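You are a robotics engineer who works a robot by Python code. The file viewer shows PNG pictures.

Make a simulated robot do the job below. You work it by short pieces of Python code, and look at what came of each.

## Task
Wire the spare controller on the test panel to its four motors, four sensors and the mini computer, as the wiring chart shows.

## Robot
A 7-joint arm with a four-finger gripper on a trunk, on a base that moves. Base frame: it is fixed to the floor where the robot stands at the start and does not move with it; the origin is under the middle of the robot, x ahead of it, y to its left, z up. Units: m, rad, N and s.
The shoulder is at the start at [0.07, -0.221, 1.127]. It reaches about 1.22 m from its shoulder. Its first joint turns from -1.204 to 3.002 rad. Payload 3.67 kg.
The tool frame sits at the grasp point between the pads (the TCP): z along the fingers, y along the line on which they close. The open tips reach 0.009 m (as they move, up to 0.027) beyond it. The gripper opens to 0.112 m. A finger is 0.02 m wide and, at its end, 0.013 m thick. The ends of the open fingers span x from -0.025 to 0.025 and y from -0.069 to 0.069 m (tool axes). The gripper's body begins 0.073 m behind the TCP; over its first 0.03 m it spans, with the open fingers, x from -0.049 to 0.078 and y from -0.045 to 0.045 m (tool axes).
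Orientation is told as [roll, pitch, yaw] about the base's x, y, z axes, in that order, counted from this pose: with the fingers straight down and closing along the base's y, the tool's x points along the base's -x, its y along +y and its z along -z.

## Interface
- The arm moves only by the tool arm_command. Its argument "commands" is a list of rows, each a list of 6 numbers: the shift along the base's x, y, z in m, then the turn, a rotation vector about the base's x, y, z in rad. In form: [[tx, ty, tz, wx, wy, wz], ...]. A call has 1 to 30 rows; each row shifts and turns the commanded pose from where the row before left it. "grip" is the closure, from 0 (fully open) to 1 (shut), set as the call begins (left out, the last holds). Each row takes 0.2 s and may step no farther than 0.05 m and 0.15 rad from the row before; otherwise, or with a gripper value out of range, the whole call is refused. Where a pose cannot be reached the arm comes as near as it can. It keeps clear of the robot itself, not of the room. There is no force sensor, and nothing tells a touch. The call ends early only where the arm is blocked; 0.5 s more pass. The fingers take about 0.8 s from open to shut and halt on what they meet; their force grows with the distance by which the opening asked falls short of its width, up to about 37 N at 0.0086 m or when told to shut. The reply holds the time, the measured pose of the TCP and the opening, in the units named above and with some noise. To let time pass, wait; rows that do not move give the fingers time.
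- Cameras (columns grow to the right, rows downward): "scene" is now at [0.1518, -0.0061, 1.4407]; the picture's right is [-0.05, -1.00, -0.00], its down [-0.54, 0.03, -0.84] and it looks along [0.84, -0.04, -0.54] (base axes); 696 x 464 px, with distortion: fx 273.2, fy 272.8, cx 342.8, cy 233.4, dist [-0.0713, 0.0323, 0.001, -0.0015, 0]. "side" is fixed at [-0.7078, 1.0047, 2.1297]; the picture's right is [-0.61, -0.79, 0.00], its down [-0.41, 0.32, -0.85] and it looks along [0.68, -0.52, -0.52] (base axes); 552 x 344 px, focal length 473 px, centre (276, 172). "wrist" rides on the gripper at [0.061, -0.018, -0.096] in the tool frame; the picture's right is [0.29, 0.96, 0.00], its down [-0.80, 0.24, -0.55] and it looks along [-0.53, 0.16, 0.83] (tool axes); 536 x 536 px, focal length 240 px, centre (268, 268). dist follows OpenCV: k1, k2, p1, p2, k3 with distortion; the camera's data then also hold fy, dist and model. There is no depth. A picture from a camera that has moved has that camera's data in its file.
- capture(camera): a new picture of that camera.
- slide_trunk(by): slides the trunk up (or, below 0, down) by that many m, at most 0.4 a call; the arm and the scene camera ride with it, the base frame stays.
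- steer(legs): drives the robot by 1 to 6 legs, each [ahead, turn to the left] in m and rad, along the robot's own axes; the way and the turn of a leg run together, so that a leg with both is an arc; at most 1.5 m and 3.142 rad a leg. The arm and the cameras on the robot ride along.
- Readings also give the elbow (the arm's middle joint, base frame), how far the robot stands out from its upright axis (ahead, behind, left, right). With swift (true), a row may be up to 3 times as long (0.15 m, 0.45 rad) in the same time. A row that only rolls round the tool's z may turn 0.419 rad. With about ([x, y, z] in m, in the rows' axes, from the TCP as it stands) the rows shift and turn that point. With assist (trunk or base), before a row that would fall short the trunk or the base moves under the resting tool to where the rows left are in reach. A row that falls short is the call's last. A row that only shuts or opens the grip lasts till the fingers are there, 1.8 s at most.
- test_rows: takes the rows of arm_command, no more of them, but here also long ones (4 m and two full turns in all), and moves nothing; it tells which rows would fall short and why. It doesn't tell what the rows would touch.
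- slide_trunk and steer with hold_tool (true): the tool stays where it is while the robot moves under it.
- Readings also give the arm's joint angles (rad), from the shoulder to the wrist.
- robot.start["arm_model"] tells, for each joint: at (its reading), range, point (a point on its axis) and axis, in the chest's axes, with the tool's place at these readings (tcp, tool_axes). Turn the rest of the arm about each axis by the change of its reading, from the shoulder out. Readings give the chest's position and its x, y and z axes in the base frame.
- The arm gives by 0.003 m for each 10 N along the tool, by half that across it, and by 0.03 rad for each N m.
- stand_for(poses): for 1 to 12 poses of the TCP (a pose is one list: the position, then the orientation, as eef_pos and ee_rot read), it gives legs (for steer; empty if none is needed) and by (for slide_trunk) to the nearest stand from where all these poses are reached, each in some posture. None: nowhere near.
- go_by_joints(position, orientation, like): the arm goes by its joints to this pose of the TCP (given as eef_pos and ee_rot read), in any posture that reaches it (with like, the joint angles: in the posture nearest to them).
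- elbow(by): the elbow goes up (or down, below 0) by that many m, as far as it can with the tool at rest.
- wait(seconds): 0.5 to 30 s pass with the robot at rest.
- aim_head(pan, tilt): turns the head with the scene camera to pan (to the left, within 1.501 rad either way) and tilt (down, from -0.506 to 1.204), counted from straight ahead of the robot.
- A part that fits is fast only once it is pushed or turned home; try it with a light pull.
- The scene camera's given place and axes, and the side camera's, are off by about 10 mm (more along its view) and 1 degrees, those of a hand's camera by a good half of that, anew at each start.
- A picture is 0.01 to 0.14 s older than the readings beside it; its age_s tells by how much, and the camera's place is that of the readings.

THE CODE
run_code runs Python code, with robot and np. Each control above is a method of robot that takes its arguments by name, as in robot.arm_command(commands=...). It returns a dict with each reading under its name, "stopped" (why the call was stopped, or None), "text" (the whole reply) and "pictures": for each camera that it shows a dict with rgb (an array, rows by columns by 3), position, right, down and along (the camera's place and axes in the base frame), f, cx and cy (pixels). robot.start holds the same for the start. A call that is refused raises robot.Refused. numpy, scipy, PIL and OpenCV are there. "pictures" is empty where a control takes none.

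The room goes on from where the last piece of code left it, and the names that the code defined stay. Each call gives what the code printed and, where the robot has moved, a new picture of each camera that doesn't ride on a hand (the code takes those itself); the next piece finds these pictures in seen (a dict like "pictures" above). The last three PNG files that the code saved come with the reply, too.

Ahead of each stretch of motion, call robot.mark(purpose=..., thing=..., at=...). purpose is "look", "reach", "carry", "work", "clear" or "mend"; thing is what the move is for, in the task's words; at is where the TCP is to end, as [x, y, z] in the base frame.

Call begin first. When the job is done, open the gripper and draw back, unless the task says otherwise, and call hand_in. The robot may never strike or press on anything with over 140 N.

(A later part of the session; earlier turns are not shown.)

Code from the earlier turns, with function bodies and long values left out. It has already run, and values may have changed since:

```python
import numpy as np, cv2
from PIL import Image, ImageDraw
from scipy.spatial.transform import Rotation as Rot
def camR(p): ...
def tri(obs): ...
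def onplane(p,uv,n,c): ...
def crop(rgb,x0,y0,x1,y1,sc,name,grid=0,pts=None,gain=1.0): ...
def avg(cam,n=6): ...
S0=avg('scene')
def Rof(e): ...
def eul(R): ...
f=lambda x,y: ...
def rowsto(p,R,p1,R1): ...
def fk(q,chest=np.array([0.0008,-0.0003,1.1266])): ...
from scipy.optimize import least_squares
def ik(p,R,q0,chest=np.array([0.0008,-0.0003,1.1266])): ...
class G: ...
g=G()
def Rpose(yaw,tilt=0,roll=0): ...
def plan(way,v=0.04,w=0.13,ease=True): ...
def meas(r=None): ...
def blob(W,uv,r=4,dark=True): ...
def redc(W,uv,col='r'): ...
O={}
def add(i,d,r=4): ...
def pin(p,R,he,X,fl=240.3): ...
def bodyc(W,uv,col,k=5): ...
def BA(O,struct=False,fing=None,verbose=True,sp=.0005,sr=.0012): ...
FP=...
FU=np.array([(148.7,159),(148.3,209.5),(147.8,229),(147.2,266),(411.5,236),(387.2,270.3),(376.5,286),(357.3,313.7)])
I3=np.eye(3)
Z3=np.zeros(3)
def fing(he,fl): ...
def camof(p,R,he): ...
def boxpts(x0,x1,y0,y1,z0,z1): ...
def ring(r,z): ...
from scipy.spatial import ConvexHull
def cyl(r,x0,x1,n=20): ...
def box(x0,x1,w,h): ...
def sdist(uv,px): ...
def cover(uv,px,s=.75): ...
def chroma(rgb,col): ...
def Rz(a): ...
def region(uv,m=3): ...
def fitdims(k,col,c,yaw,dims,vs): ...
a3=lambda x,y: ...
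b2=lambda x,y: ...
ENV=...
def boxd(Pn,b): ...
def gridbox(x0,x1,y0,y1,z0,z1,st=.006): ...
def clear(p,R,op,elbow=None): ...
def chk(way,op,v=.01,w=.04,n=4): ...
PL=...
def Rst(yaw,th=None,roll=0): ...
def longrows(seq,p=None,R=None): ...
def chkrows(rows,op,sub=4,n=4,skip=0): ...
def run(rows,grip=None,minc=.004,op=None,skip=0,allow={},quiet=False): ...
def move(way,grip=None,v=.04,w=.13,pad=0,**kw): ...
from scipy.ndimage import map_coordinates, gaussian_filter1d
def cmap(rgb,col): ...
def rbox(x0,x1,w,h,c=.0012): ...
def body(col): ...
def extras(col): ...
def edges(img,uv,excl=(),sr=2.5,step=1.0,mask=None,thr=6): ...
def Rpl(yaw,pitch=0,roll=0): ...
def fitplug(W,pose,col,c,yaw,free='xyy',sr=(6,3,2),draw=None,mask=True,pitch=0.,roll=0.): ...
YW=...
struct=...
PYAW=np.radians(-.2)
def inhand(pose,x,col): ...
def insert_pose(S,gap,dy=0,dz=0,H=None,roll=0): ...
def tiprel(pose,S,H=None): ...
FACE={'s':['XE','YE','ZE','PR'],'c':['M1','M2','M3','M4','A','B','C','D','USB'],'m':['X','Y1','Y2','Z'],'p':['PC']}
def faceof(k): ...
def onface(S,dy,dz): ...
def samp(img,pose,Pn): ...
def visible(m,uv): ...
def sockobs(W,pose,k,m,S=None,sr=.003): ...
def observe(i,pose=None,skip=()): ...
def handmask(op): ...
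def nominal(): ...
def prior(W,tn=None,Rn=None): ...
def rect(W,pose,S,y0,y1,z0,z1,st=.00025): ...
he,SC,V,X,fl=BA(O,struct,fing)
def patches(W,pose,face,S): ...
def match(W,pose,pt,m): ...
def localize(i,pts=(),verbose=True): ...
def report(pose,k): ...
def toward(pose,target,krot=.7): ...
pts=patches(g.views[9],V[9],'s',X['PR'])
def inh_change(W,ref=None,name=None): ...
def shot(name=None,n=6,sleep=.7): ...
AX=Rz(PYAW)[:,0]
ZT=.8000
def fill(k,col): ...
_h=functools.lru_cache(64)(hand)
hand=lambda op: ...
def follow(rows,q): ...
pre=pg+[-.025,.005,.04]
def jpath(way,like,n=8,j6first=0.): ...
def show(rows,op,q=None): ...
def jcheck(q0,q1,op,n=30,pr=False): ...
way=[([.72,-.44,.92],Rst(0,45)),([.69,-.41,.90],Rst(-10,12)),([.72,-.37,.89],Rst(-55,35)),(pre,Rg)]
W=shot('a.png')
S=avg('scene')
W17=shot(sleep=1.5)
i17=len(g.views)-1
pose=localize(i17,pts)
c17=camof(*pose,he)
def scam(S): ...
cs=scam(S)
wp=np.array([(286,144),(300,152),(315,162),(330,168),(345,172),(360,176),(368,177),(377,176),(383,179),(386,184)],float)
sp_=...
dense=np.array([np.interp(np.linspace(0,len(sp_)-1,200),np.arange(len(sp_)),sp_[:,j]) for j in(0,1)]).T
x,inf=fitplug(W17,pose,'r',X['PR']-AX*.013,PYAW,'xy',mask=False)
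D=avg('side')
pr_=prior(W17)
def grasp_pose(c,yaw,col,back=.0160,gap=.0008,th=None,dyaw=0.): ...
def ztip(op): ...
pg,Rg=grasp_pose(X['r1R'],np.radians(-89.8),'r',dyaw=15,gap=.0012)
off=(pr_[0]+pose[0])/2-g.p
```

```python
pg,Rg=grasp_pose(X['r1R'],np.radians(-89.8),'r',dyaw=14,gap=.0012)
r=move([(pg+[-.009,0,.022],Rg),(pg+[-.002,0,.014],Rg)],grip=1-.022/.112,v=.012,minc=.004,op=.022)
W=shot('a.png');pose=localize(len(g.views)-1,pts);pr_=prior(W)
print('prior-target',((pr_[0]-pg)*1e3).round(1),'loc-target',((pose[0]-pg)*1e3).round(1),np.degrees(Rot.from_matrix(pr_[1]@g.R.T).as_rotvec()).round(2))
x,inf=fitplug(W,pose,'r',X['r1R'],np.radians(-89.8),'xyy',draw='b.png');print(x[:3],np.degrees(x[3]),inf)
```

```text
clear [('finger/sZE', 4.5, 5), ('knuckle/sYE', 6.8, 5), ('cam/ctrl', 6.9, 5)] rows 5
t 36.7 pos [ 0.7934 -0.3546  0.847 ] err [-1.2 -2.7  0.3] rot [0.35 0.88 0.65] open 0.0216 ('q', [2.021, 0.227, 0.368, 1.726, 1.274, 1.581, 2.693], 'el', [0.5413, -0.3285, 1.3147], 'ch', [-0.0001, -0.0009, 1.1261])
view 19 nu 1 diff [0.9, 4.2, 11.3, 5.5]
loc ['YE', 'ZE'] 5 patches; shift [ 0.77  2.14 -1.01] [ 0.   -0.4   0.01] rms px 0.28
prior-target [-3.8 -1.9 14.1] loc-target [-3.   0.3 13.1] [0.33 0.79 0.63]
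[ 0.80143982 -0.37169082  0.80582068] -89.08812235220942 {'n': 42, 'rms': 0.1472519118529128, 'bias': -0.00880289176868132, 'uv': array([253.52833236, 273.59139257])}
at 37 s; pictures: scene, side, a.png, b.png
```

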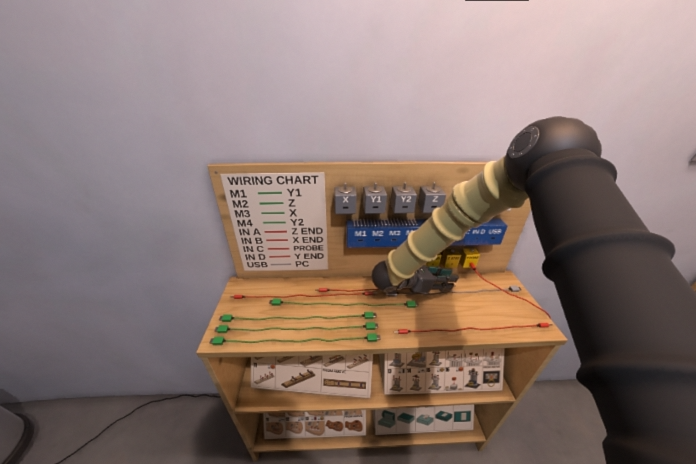

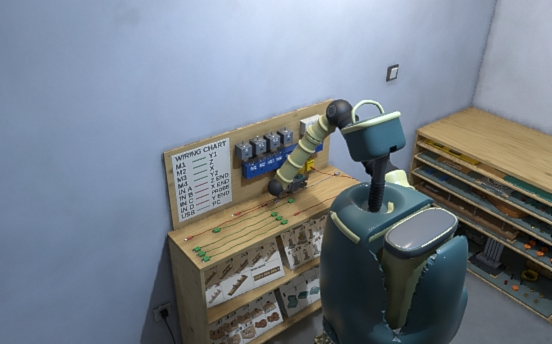

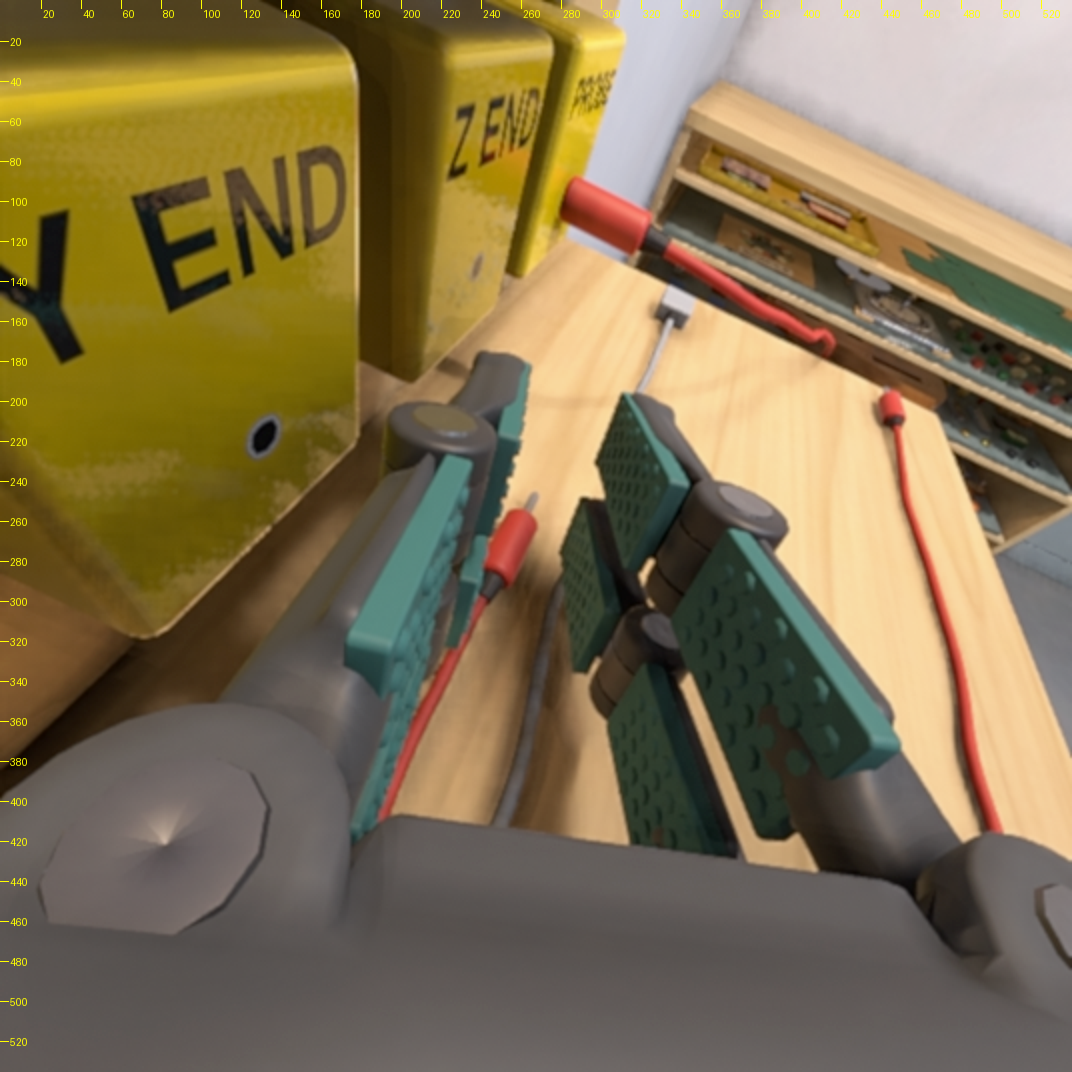

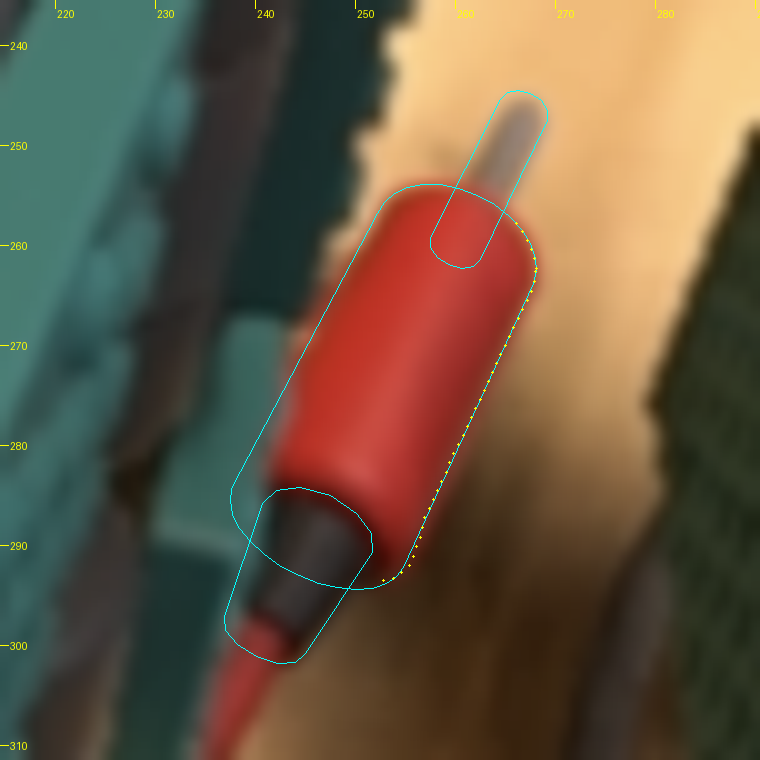

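```python
for i in(10,11,12,13,16,18,19):
    for k,v in g.views[i]['ob'].items(): O[(i,k)]=tuple(v)
for i,k in((19,'r1R'),(19,'r4R'),(18,'r4R')):
    x,inf=fitplug(g.views[i],g.views[i]['pose'],'r',X[k],np.radians(-89.8),'xy',sr=(4,2.5,2));O[(i,k)]=tuple(inf['uv']);print(i,k,x[:3].round(4),X[k].round(4),inf['n'],round(inf['rms'],2))
he_old=he
he,SC,V,X,fl=BA(O,struct,fing)
for i in V: print(i,((V[i][0]-prior(g.views[i])[0])*1e3).round(1),np.degrees(Rot.from_matrix(V[i][1]@prior(g.views[i])[1].T).as_rotvec()).round(2))
print((pin(Z3,I3,he,FP,fl)-FU).round(1).tolist())
```

```text
19 r1R [ 0.8014 -0.3715  0.8058] [ 0.7999 -0.373   0.8058] 42 0.21
19 r4R [ 0.6357 -0.5878  0.8057] [ 0.6311 -0.5961  0.8057] 35 0.45
18 r4R [ 0.6328 -0.5903  0.8057] [ 0.6311 -0.5961  0.8057] 31 0.29
cost 56.16851577704689 409 he [ 53.6 -18.3 -87.9] [-0.03 -0.74  0.47] sd [0.2 0.2 0.3] [0.05 0.06 0.04] f 240.14415551891707 scene [ 0.0091 -0.0015 -0.0049] [0.02 0.03 1.13]
Y1 [ 0.8092 -0.1148  1.0964] [0.7 0.9 0.3] [(0.0, -0.0)]
Y2 [ 0.809  -0.1947  1.0964] [0.7 0.7 0.3] [(-0.0, -0.0)]
Z [ 0.8087 -0.2745  1.0964] [0.7 0.5 0.3] [(0.0, 0.0)]
M1 [ 0.8215 -0.0795  0.9814] [0.6 0.7 0.3] [(0.1, -0.0)]
M2 [ 0.8214 -0.1295  0.9814] [0.5 0.5 0.3] [(-0.1, -0.0)]
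M3 [ 0.8212 -0.1795  0.9814] [0.5 0.4 0.3] [(0.1, 0.0)]
M4 [ 0.8211 -0.2295  0.9814] [0.5 0.4 0.3] [(-0.0, -0.1), (0.0, 0.0)]
A [ 0.8209 -0.2894  0.9814] [0.4 0.3 0.3] [(0.0, -0.0), (-0.1, 0.1)]
B [ 0.8208 -0.3374  0.9814] [0.4 0.3 0.3] [(0.0, 0.0), (0.1, 0.1)]
C [ 0.8206 -0.3853  0.9814] [0.4 0.2 0.3] [(-0.0, -0.1), (-0.0, 0.0)]
D [ 0.8205 -0.4333  0.9814] [0.4 0.2 0.3] [(-0.0, 0.0), (0.0, -0.1), (-0.0, -0.0)]
USB [ 0.8203 -0.4843  0.9814] [0.4 0.3 0.3] [(0.0, 0.0), (-0.0, -0.0), (0.0, 0.0), (0.0, 0.0), (-0.0, 0.0)]
XE [ 0.8297 -0.2546  0.8767] [0.3 0.3 0.3] [(-0.0, -0.0), (-0.0, 0.0), (0.0, -0.0), (-0.0, -0.0)]
YE [ 0.8295 -0.3185  0.8767] [0.3 0.2 0.3] [(-0.0, 0.0), (-0.0, -0.0), (0.0, -0.0), (0.1, -0.1), (-0.0, 0.0), (-0.0, -0.0), (-0.0, 0.0), (-0.0, 0.0), (-0.0, 0.0), (-0.0, -0.0), (-0.0, 0.0)]
ZE [ 0.8293 -0.3824  0.8767] [0.3 0.2 0.3] [(0.1, 0.0), (-0.0, 0.0), (0.1, 0.0), (-0.1, -0.0), (-0.0, -0.0), (0.0, 0.0), (0.0, 0.0), (-0.0, -0.0), (0.1, -0.0), (-0.0, 0.1), (0.0, 0.0)]
PR [ 0.8291 -0.4463  0.8767] [0.3 0.2 0.3] [(0.0, 0.1), (0.0, 0.1), (0.0, 0.0), (0.0, 0.1)]
r1L [0.7999 0.0343 0.806 ] [0.7 1.2 0.5] [(0.9, 0.5), (0.4, 0.3), (-0.0, -0.1), (0.3, 0.3), (0.3, 0.1)]
r1R [ 0.8    -0.3736  0.8061] [0.4 0.3 0.4] [(-1.4, -0.3), (-0.7, -0.2), (0.0, 0.0), (0.5, 0.3), (-0.3, -0.0), (0.3, -0.3)]
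r2R [ 0.779  -0.1078  0.8061] [0.6 0.8 0.5] [(-0.6, -0.6), (-0.2, -0.4), (-0.1, -0.4), (0.1, -0.3)]
g1L [0.7529 0.1816 0.8059] [0.7 1.7 0.5] [(-0.3, -0.9), (-0.1, -0.0), (-0.0, 0.2), (-0.1, 0.2)]
g1R [ 0.7288 -0.2321  0.8056] [0.5 0.5 0.5] [(0.1, 0.1), (-0.2, -0.0)]
g2R [ 0.6922 -0.0994  0.8057] [0.4 0.7 0.5] [(0.4, -0.1), (-0.1, 0.0), (0.1, 0.0), (0.1, 0.4)]
g3R [ 0.6541 -0.0993  0.8056] [0.5 0.8 0.5] [(-0.0, -0.2)]
r3L [ 0.6732 -0.1796  0.8061] [0.3 0.5 0.5] [(0.6, 0.1), (-0.0, 0.1), (-0.0, 0.2), (-0.4, 0.2), (0.1, 0.2)]
r3R [ 0.7157 -0.5868  0.8062] [0.8 0.6 0.5] [(-0.0, 0.0), (-0.2, -0.0)]
r4L [ 0.6315 -0.1868  0.8061] [0.3 0.5 0.5] [(0.5, 0.2), (0.1, 0.1), (0.1, 0.1), (-0.0, 0.4)]
r4R [ 0.6308 -0.5961  0.806 ] [0.4 0.5 0.4] [(0.3, -0.0), (0.3, -0.2), (0.1, -0.2), (-0.1, -0.7)]
0 [0.3 0.2 0.4] [ 0.02 -0.07 -0.02]
1 [-0.4  0.1  0.6] [0.07 0.01 0.02]
2 [ 0.4  0.4 -0.2] [-0.02  0.01 -0.02]
3 [-0.9 -0.6 -0.1] [-0.05  0.02 -0.01]
5 [-0.2 -0.6 -0.5] [-0.02  0.    0.01]
6 [ 0.4 -0.1 -0. ] [-0.01 -0.01 -0.02]
7 [ 0.5 -0.3 -0.1] [-0.01 -0.02 -0.01]
9 [ 0.6 -0.4  0.4] [ 0.07 -0.02 -0.08]
10 [-0.2  0.5 -0.2] [-0.06  0.02  0.04]
11 [-0.3  0.1 -0.4] [0.02 0.   0.01]
12 [-0.2 -0.7 -0.1] [ 0.03 -0.01 -0.01]
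13 [ 0.1 -0.4  0.7] [ 0.01 -0.01  0.01]
16 [-0.4  0.5  0.2] [-0.02  0.01  0.03]
18 [ 0.6  0.5 -0.5] [-0.01  0.02  0.04]
19 [-0.2  0.7  0.1] [-0.04  0.02 -0.  ]
[[1.1, -0.4], [0.8, -1.2], [1.0, 0.3], [1.1, -0.6], [-1.4, -1.2], [-1.6, -0.2], [-1.6, -0.6], [-1.0, -1.4]]
at 37 s; pictures: none, as the robot has not moved
```

```python
FP[:,1]=np.sign(FP[:,1])*.0566
def fing(he,fl): return ((pin(Z3,I3,he,FP,fl)-FU)/1.3).ravel()
he,SC,V,X,fl=BA(O,struct,fing,verbose=False);print(he[0],fl,X['PR'],X['USB'],X['r1R'],X['r3L'],X['Z'])
print((pin(Z3,I3,he,FP,fl)-FU).round(1).tolist())
for i in V: print(i,((V[i][0]-prior(g.views[i])[0])*1e3).round(1),end=' ')
CT=camof(Z3,I3,he)
for q,xx in[((258.5,180),.0248),((318.5,198),.0248),((302.5,232),.0051),((296,249.5),-.0047),((284,276.5),-.0248)]: print(onplane(CT,q,[1,0,0],xx).round(4))
ZR=np.mean([X[k][2] for k in X if k[0]=='r']);print('ZR',ZR)
x6,inf=fitplug(g.views[6],V[6],'r',np.r_[X['r3L'][:2],ZR],YW['r3L'],'xyy');Href=inhand(V[6],x6,'r');print(Href['c'],inf)
for i in(10,11,12,13): print(i,(tiprel(V[i],X['PR'],Href)[0]*1e3).round(2))
for i in(16,18,19):
    x,inf=fitplug(g.views[i],V[i],'r',X['PR']-AX*.013,PYAW,'xy',mask=False);print(i,((x[:3]-X['PR'])*1e3).round(2),round(inf['bias'],2))
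```

```text
[ 0.05398054 -0.01839281 -0.08843883] 240.21347846695917 [ 0.8288607  -0.44628688  0.87700506] [ 0.81995578 -0.48429624  0.98184251] [ 0.79978834 -0.37355483  0.80637935] [ 0.67300421 -0.1796269   0.80633942] [ 0.80835235 -0.27453053  1.09679483]
[[0.2, -0.2], [0.0, -1.4], [0.3, 0.0], [0.4, -1.0], [-1.2, -0.9], [-1.2, -0.1], [-1.1, -0.6], [-0.5, -1.5]]
0 [0.2 0.1 0.3] 1 [-0.3  0.1  0.6] 2 [ 0.5  0.6 -0.1] 3 [-0.7 -0.3 -0. ] 5 [-0.4 -0.5 -0.4] 6 [0.2 0.1 0. ] 7 [ 0.3 -0.2 -0.1] 9 [ 0.7 -0.5  0.4] 10 [-0.1  0.5 -0.2] 11 [-0.1  0.1 -0.4] 12 [-0.1 -0.7 -0.2] 13 [ 0.2 -0.4  0.6] 16 [-0.3  0.5  0.1] 18 [ 0.4  0.2 -0.6] 19 [-0.4  0.3  0. ] [ 0.0248 -0.0145  0.0257]
[0.0248 0.0153 0.0256]
[0.0051 0.0149 0.0274]
[-0.0047  0.0146  0.025 ]
[-0.0248  0.0145  0.0264]
ZR 0.8063314626337599
[-0.01824516  0.          0.02910829] {'n': 88, 'rms': 0.2437277570255019, 'bias': 0.17460806287388664, 'uv': array([263.15518962, 259.19399845])}
10 [-4.17  0.15 -0.22]
11 [ 3.42 -0.1  -0.93]
12 [ 8.43 -0.11 -1.14]
13 [12.77  0.06 -1.55]
16 [-13.31  -0.12   0.  ] 0.13
18 [-12.97   0.46   0.  ] 0.22
19 [-12.69   0.21   0.  ] 0.53
at 37 s; pictures: none, as the robot has not moved
```

```python
ZT=ZR-.0058
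def setenv():
    ENV.update({'table':(.583,.885,-.64,.365,.70,ZT),'panel':(.864,.89,-.62,.345,.79,1.21),'ctrl':(X['M4'][0],.87,-.523,-.04,.955,1.025),'mot':(X['Z'][0],.87,-.304,-.003,1.077,1.138),'pc':(.811,.87,-.51,-.392,1.073,1.146)})
    for k in FACE['s']: ENV['s'+k]=(X[k][0],.87,X[k][1]-.0225,X[k][1]+.0225,.8595,.912)
setenv()
def corr(pose,target,k=1.,krot=.8):
    dR=Rot.from_rotvec(krot*Rot.from_matrix(target[1]@pose[1].T).as_rotvec()).as_matrix()
    tl=np.array([-.025,0,.026]);Rn=dR@pose[1];pn=target[0]+target[1]@tl-Rn@tl
    return g.p+pn-pose[0],dR@g.R
x,inf=fitplug(g.views[19],V[19],'r',np.r_[X['r1R'][:2],ZR],np.radians(-89.8),'xy');print(x[:3])
pg,Rg=grasp_pose(x[:3],np.radians(-89.8),'r',dyaw=14,gap=.001)
t=corr(V[19],(pg,Rg));print((t[0]-g.p)*1e3)
r=move([(g.p+(t[0]-g.p)*[.8,.5,.4],t[1]),t],v=.007,minc=.001,allow={('finger','table'):-.001},op=.022)
W=shot('a.png');pose=localize(len(g.views)-1,pts);pr_=prior(W)
print('prior-target',((pr_[0]-pg)*1e3).round(1),'loc-target',((pose[0]-pg)*1e3).round(1),np.degrees(Rot.from_matrix(pose[1]@Rg.T).as_rotvec()).round(2))
for fr in('xyy','xyzy'):
    xg,inf=fitplug(W,pose,'r',x[:3],np.radians(-89.8),fr,draw='b.png');print(xg[:3],np.degrees(xg[3]),inf,'tool',(pose[1].T@(xg[:3]-pose[0])*1e3).round(2))
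```

```text
[ 0.79979982 -0.37335692  0.80633146]
[  4.14417166   1.14056023 -13.72675955]
clear [('finger/table', 0.8, 4), ('finger/sZE', 1.1, 2), ('knuckle/sYE', 1.6, 4)] rows 4
t 37.7 pos [ 0.796  -0.3526  0.8353] err [-2.7 -1.9  2.3] rot [0.38 1.02 0.63] open 0.0219 ('q', [1.993, 0.22, 0.368, 1.7, 1.276, 1.585, 2.704], 'el', [0.5512, -0.3219, 1.3036], 'ch', [-0.0013, 0.0004, 1.1251])
view 20 nu 1 diff [14.0, 11.5, 20.4, 10.9]
loc ['YE', 'ZE'] 0 patches; shift [ 0.37 -0.02  0.13] [ 0.02  0.   -0.02] rms px 0.01
prior-target [-0.6 -0.2  1.5] loc-target [-0.2 -0.2  1.6] [0.14 0.34 0.04]
[ 0.80000124 -0.37346749  0.80633146] -89.73322781410637 {'n': 49, 'rms': 0.23234302051506803, 'bias': 0.00843202413329891, 'uv': array([264.75111792, 263.62787221])} tool [-20.73   1.41  28.78]
[ 0.80005503 -0.37155211  0.80821656] -89.82270442626987 {'n': 47, 'rms': 0.17576613333947058, 'bias': -0.015159146976429838, 'uv': array([264.4409237 , 263.88662914])} tool [-19.47   0.89  26.46]
at 38 s; pictures: scene, side, a.png, b.png
```

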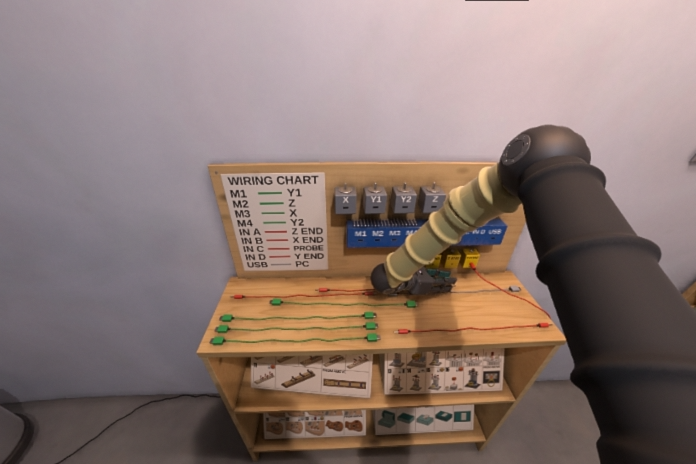

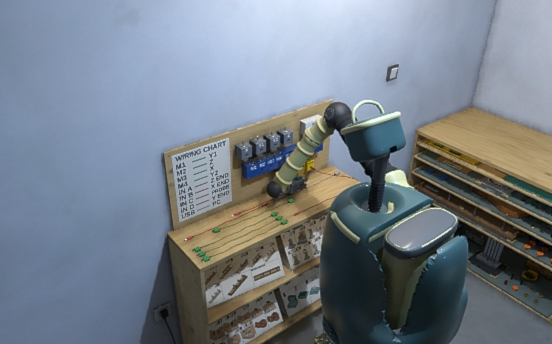

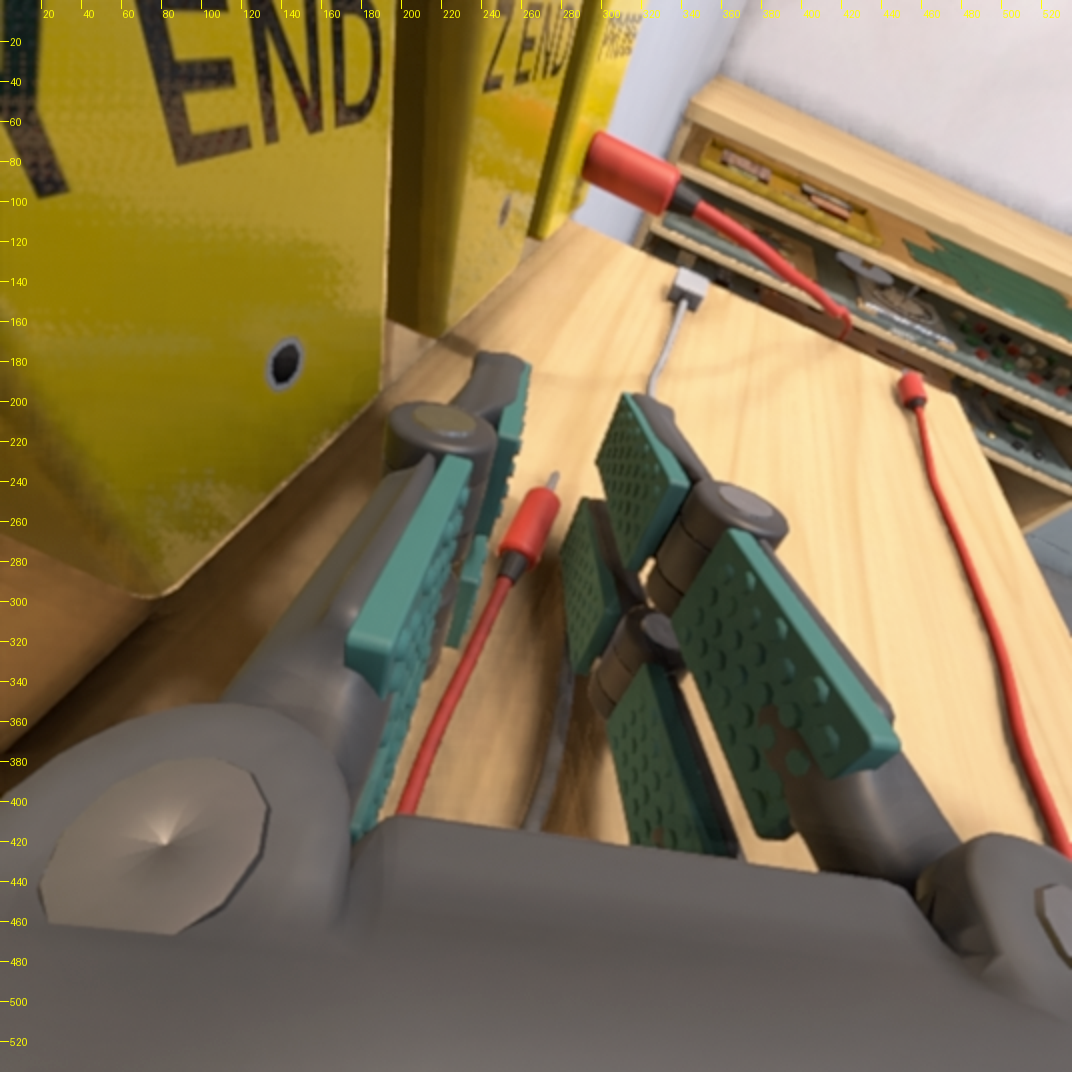

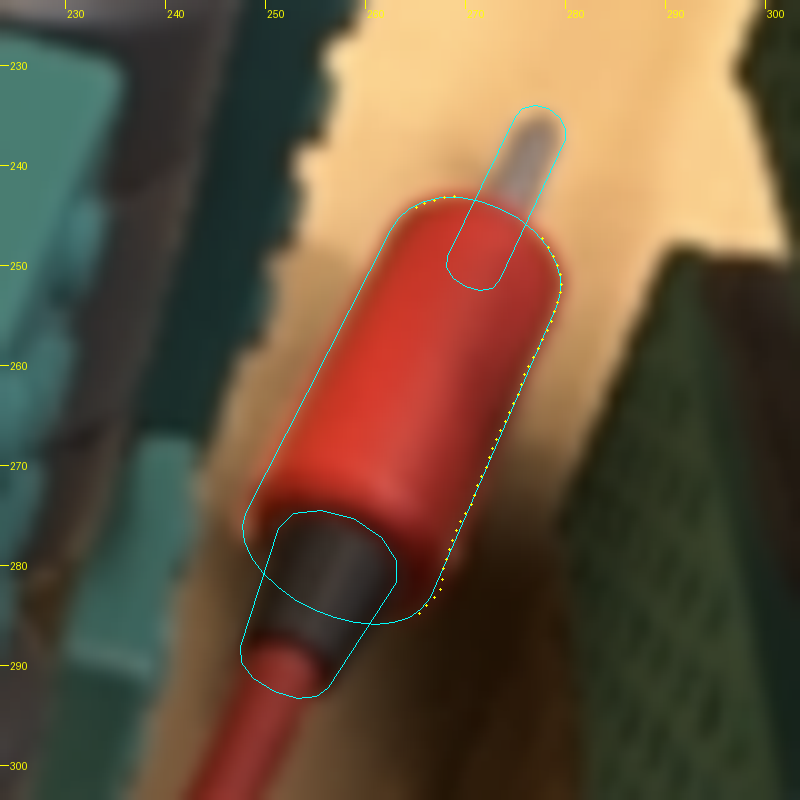

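```python
r=run(np.zeros((1,6)),grip=1,minc=0,allow={('finger','table'):-.002},op=.022)
W=shot('a.png');W['contact']=True;pose=localize(len(g.views)-1,pts)
print('loc-target',((pose[0]-pg)*1e3).round(1),np.degrees(Rot.from_matrix(pose[1]@Rg.T).as_rotvec()).round(2))
inh_change(W,name='b.png')
```

```text
clear [('finger/table', 0.8, 1), ('knuckle/sYE', 1.6, 1), ('palm/sXE', 2.8, 1)] rows 1
t 38.3 pos [ 0.796  -0.3539  0.8336] err [-2.7 -3.2  0.6] rot [0.07 0.86 0.28] open 0.0121 ('q', [1.991, 0.216, 0.367, 1.7, 1.276, 1.59, 2.709], 'el', [0.5489, -0.3186, 1.3041], 'ch', [-0.0016, 0.0003, 1.125])
view 21 nu 1 diff [6.1, 8.3, 6.4, 4.0]
loc ['YE'] 0 patches; shift [ 0.08 -0.27  0.38] [ 0. -0. -0.] rms px 0.0
loc-target [-0.7 -0.9  0.8] [-0.19  0.21 -0.12]
at 38 s; pictures: scene, side, a.png, b.png
```

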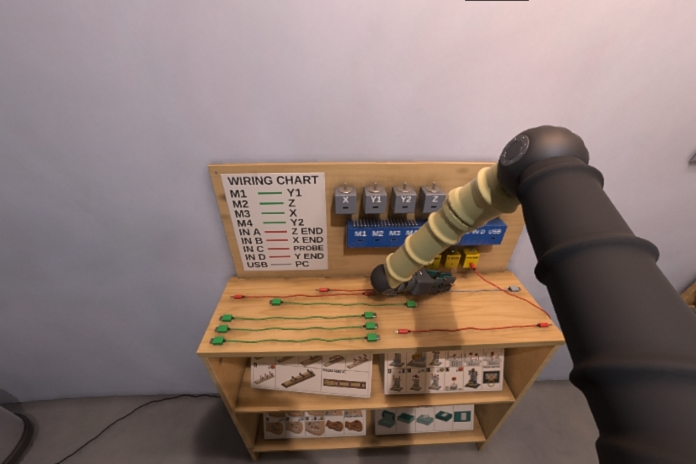

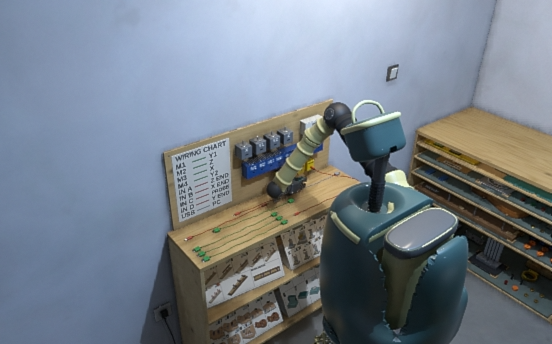

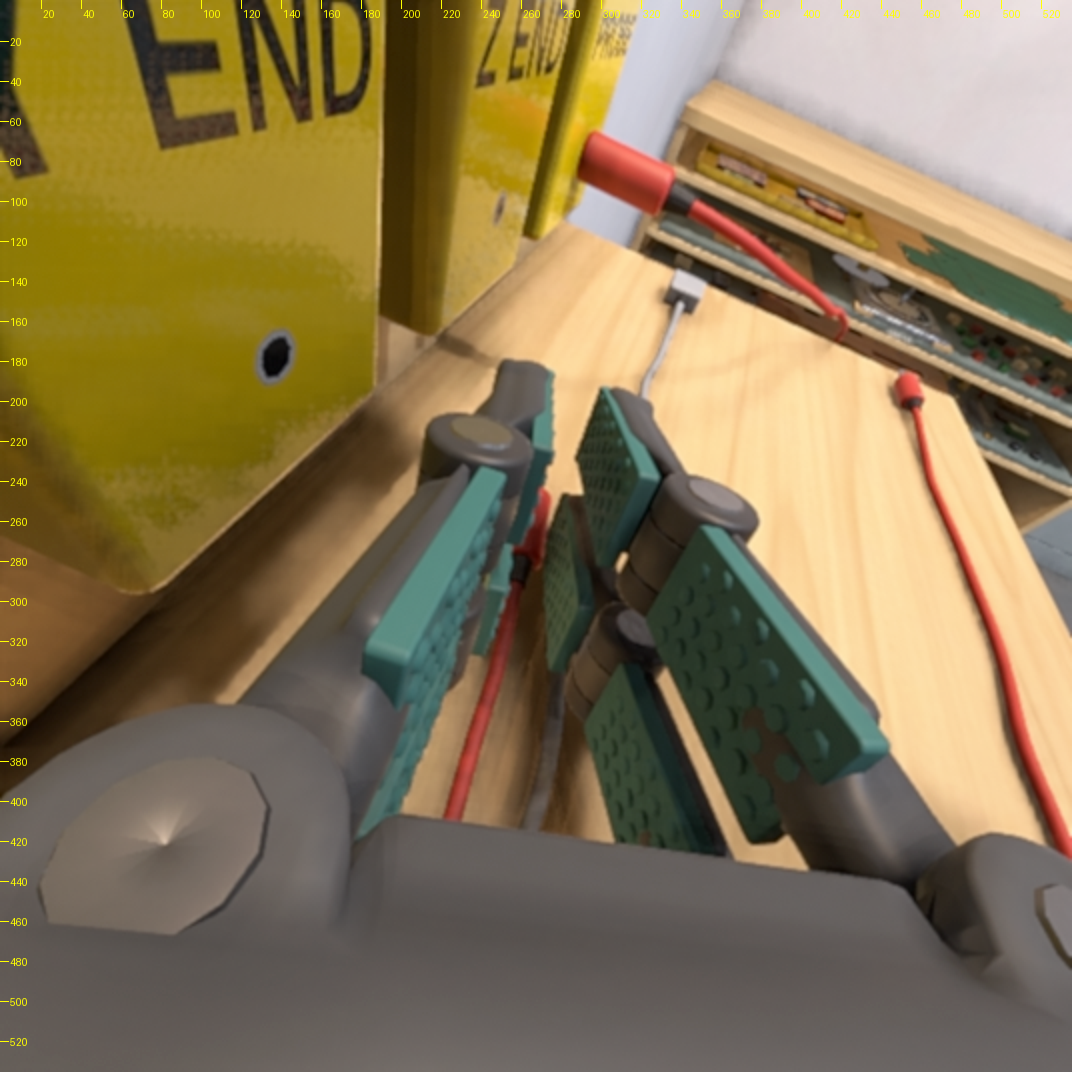

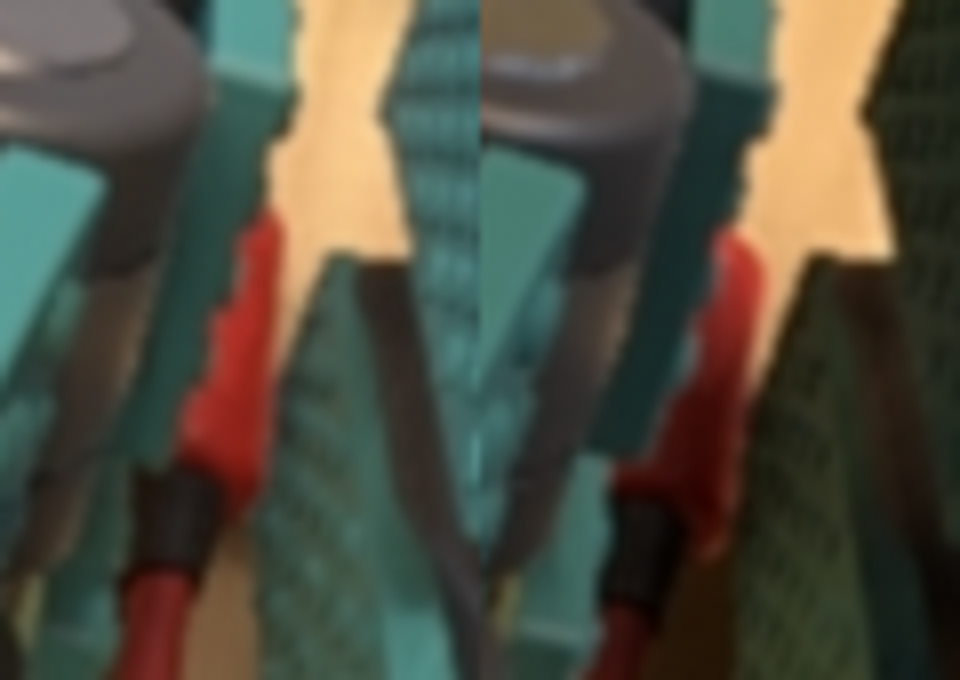

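```python
def sliver_mask(op):
    m=np.zeros((536,536),np.uint8);h=op/2
    b=np.array(boxpts(.0048,.0252,-(h-.0002),-(h+.014),-.0195,.027));uv=pin(Z3,I3,he,b)
    cv2.fillConvexPoly(m,np.round(uv[ConvexHull(uv).vertices]*16).astype(np.int32),1,shift=4)
    b=np.array(boxpts(-.025,.025,-(h+.0008),-(h+.014),-.06,.02));uv=pin(Z3,I3,he,b)
    cv2.fillConvexPoly(m,np.round(uv[ConvexHull(uv).vertices]*16).astype(np.int32),1,shift=4)
    return cv2.dilate(m,np.ones((3,3),np.uint8))>0
def relief_edge(W):
    """row where the dark strain relief gives way to the lead, and its column"""
    a=W['rgb'].astype(float);v=np.arange(276,305,.25);best=None
    L=a.max(2)
    cols=[]
    for u in np.arange(254,266,.5):
        pr=map_coordinates(L,[v,np.full_like(v,u)-(v-285)*.12],order=1);cols.append(pr)
    return np.array(cols)
def fit_tool(W,H0,free=('ax','y','yaw'),draw=None,sr=(5,2.5,2)):
    """plug pose in the tool frame; changes are along the plug's own axes"""
    col=H0['col'];img=cmap(W['rgb'],col);B=body(col);E=extras(col);m=sliver_mask(W['open'])
    names=['ax','y','up','roll','pitch','yaw'];idx=[names.index(k) for k in free];x=np.zeros(6)
    def T(x,Q): return pin(Z3,I3,he,(Q@Rot.from_rotvec(x[3:]).as_matrix().T+x[:3])@H0['R'].T+H0['c'])
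    for s_ in sr:
        e=edges(img,T(x,B),[T(x,q) for q in E],s_,mask=m,step=.7,thr=4)
        def res(d):
            y=x.copy();y[idx]+=d;return np.r_[sdist(T(y,B),e),y[3:]/.3,y[:3]/.02]
        z=least_squares(res,np.zeros(len(idx)),x_scale=np.array([1e-3]*3+[.05]*3)[idx],loss='soft_l1',f_scale=.3);x[idx]+=z.x
    if draw:
        x0,y0,x1,y1,sc=232,212,302,302,10
        im=crop(W['rgb'],x0,y0,x1,y1,sc,None,10,gain=1.4);d=ImageDraw.Draw(im)
        for Q in(B,)+E:
            q=T(x,Q);q=(q[ConvexHull(q).vertices]-[x0,y0]+.5)*sc;d.line([tuple(a) for a in np.r_[q,q[:1]]],fill=(0,255,255))
        for a in (e-[x0,y0]+.5)*sc: d.ellipse([a[0]-1,a[1]-1,a[0]+1,a[1]+1],fill=(255,255,0))
        im.save(draw)
    print('inhand d mm',(x[:3]*1e3).round(2),'deg',np.degrees(x[3:]).round(2),'n',len(e),'rms',np.sqrt(np.mean(z.fun[:-6]**2)).round(2))
    return x
for i in(7,9,10,12,13,15): fit_tool(g.views[i],Href,draw='a.png' if i==9 else None)
xg,inf=fitplug(g.views[20],g.views[20]['pose'],'r',np.r_[X['r1R'][:2],ZR],np.radians(-89.8),'xy')
yw=np.arctan2(pose[1][1,2],pose[1][0,2])
g.H=inhand(pose,np.r_[xg[:3],yw,0,0],'r');print(g.H['c'],g.H['R'].T@(g.H['c']-Href['c'])*1e3)
xx=fit_tool(W,g.H,draw='b.png')
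```

```text
Traceback (most recent call last):
  File "code45", line 36, in <module>
    for i in(7,9,10,12,13,15): fit_tool(g.views[i],Href,draw='a.png' if i==9 else None)
                               ~~~~~~~~^^^^^^^^^^^^^^^^^^^^^^^^^^^^^^^^^^^^^^^^^^^^^^^^
  File "code45", line 26, in fit_tool
    z=least_squares(res,np.zeros(len(idx)),x_scale=np.array([1e-3]*3+[.05]*3)[idx],loss='soft_l1',f_scale=.3);x[idx]+=z.x
  File "code45", line 25, in res
    y=x.copy();y[idx]+=d;return np.r_[sdist(T(y,B),e),y[3:]/.3,y[:3]/.02]
                                      ~~~~~^^^^^^^^^^
  File "code13", line 6, in sdist
    eq=ConvexHull(uv).equations; return (px@eq[:,:2].T+eq[:,2]).max(1)
                                         ~~^~~~~~~~~~~
ValueError: matmul: Input operand 1 has a mismatch in its core dimension 0, with gufunc signature (n?,k),(k,m?)->(n?,m?) (size 2 is different from 0)
at 38 s; pictures: none, as the robot has not moved
```

```python
def sliver_mask(op):
    h=op/2-.0001;a,b=pin(Z3,I3,he,np.array([(.025,-h,-.0165),(.005,-h,-.0165)]))
    yy,xx=np.mgrid[:536,:536]
    d=b-a;n=np.array([d[1],-d[0]])/np.linalg.norm(d)
    sd=(xx-a[0])*n[0]+(yy-a[1])*n[1]
    return ((sd<1.8)&(yy<b[1]+2))|((yy>=b[1]+2)&(xx<b[0]+2))
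print(pin(Z3,I3,he,np.array([(.025,-.0058,-.0165),(.005,-.0058,-.0165)])))
for i in(7,9,10,12,13,15): fit_tool(g.views[i],Href,draw='a.png' if i==9 else None)
xg,inf=fitplug(g.views[20],g.views[20]['pose'],'r',np.r_[X['r1R'][:2],ZR],np.radians(-89.8),'xy')
yw=np.arctan2(pose[1][1,2],pose[1][0,2])
g.H=inhand(pose,np.r_[xg[:3],yw,0,0],'r');print(g.H['c'],g.H['R'].T@(g.H['c']-Href['c'])*1e3)
xx=fit_tool(W,g.H,draw='b.png')
```

```text
[[280.46710931 221.80607369]
 [263.57494441 270.76482934]]
inhand d mm [ 1.01 -0.3   0.  ] deg [0.   0.   0.57] n 54 rms 0.15
inhand d mm [ 1.48 -0.3   0.  ] deg [0.   0.   1.88] n 47 rms 0.2
inhand d mm [ 1.66 -0.54  0.  ] deg [0.   0.   1.01] n 52 rms 0.22
inhand d mm [ 1.49 -0.56  0.  ] deg [0.   0.   0.66] n 52 rms 0.31
inhand d mm [ 1.3  -0.66  0.  ] deg [0.   0.   0.05] n 54 rms 0.32
inhand d mm [-1.05 -0.78  0.  ] deg [ 0.    0.   -0.24] n 58 rms 0.27
[-0.0202829   0.          0.02785742] [-1.78835079  0.         -1.58708601]
inhand d mm [-0.47 -0.65  0.  ] deg [ 0.    0.   -1.93] n 59 rms 0.44
at 38 s; pictures: a.png, b.png
```

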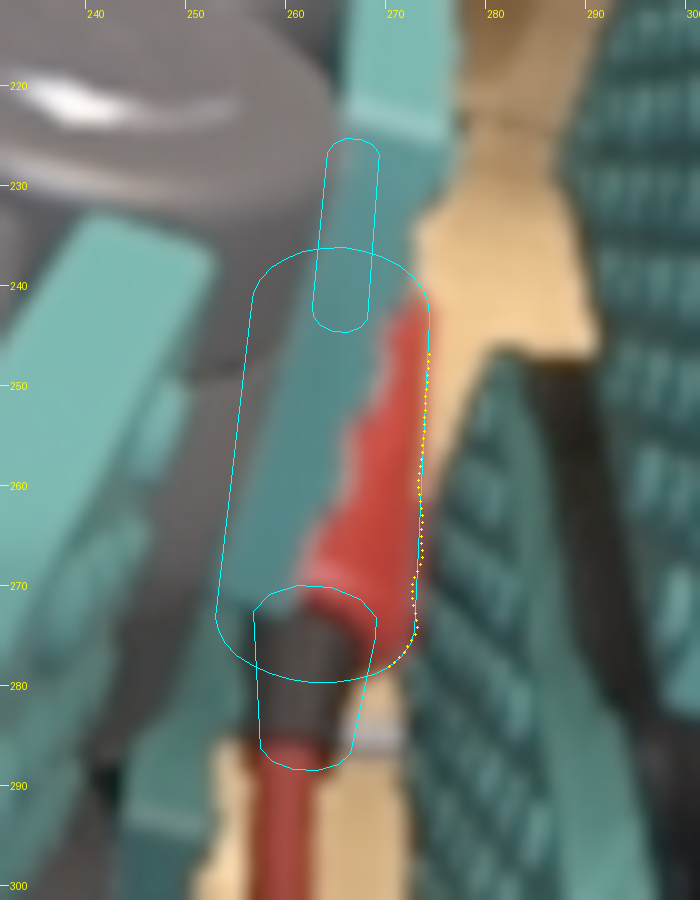

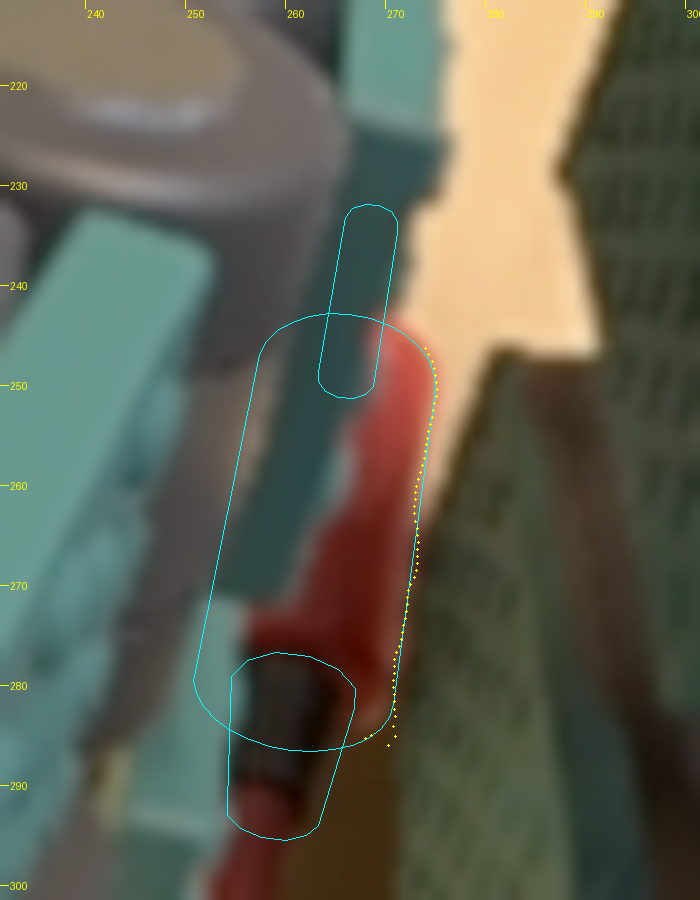

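```python
p1,R1=insert_pose(X['XE'],.062)
way=[(g.p+[-.012,0,.009],g.R),([.76,-.36,.865],Rst(-70)),([.735,-.35,.905],Rst(-45)),(p1,R1)]
robot.mark(purpose='carry',thing='red lead plug to the X END socket',at=insert_pose(X['XE'],-.013)[0].tolist())
r=move(way,v=.03,minc=.001,allow={('finger','table'):0})
W=shot('a.png');i=len(g.views)-1;pose=localize(i,pts);inh_change(W,g.views[9],'b.png')
S=avg('scene');crop(S['rgb'],280,240,480,350,7,'c.png',10)
```

```text
clear [('finger/table', 3.5, 1), ('palm/sXE', 6.0, 1), ('knuckle/sYE', 9.9, 1)] rows 13
t 41.5 pos [ 0.7193 -0.2556  0.9046] err [-1.4 -1.4  0.1] rot [-0.83  0.63  0.41] open 0.0121 ('q', [2.283, 0.506, 0.199, 2.327, -0.086, 1.237, 2.62], 'el', [0.4408, -0.4676, 1.3964], 'ch', [-0.0003, -0.0008, 1.1269])
view 22 nu 1 diff [5.4, 7.6, 4.0, 5.1]
loc ['XE', 'YE', 'ZE', 'A', 'B'] 9 patches; shift [-1.86 -0.64  0.2 ] [0.26 0.   0.33] rms px 0.68
at 42 s; pictures: scene, side, a.png, b.png, c.png
```

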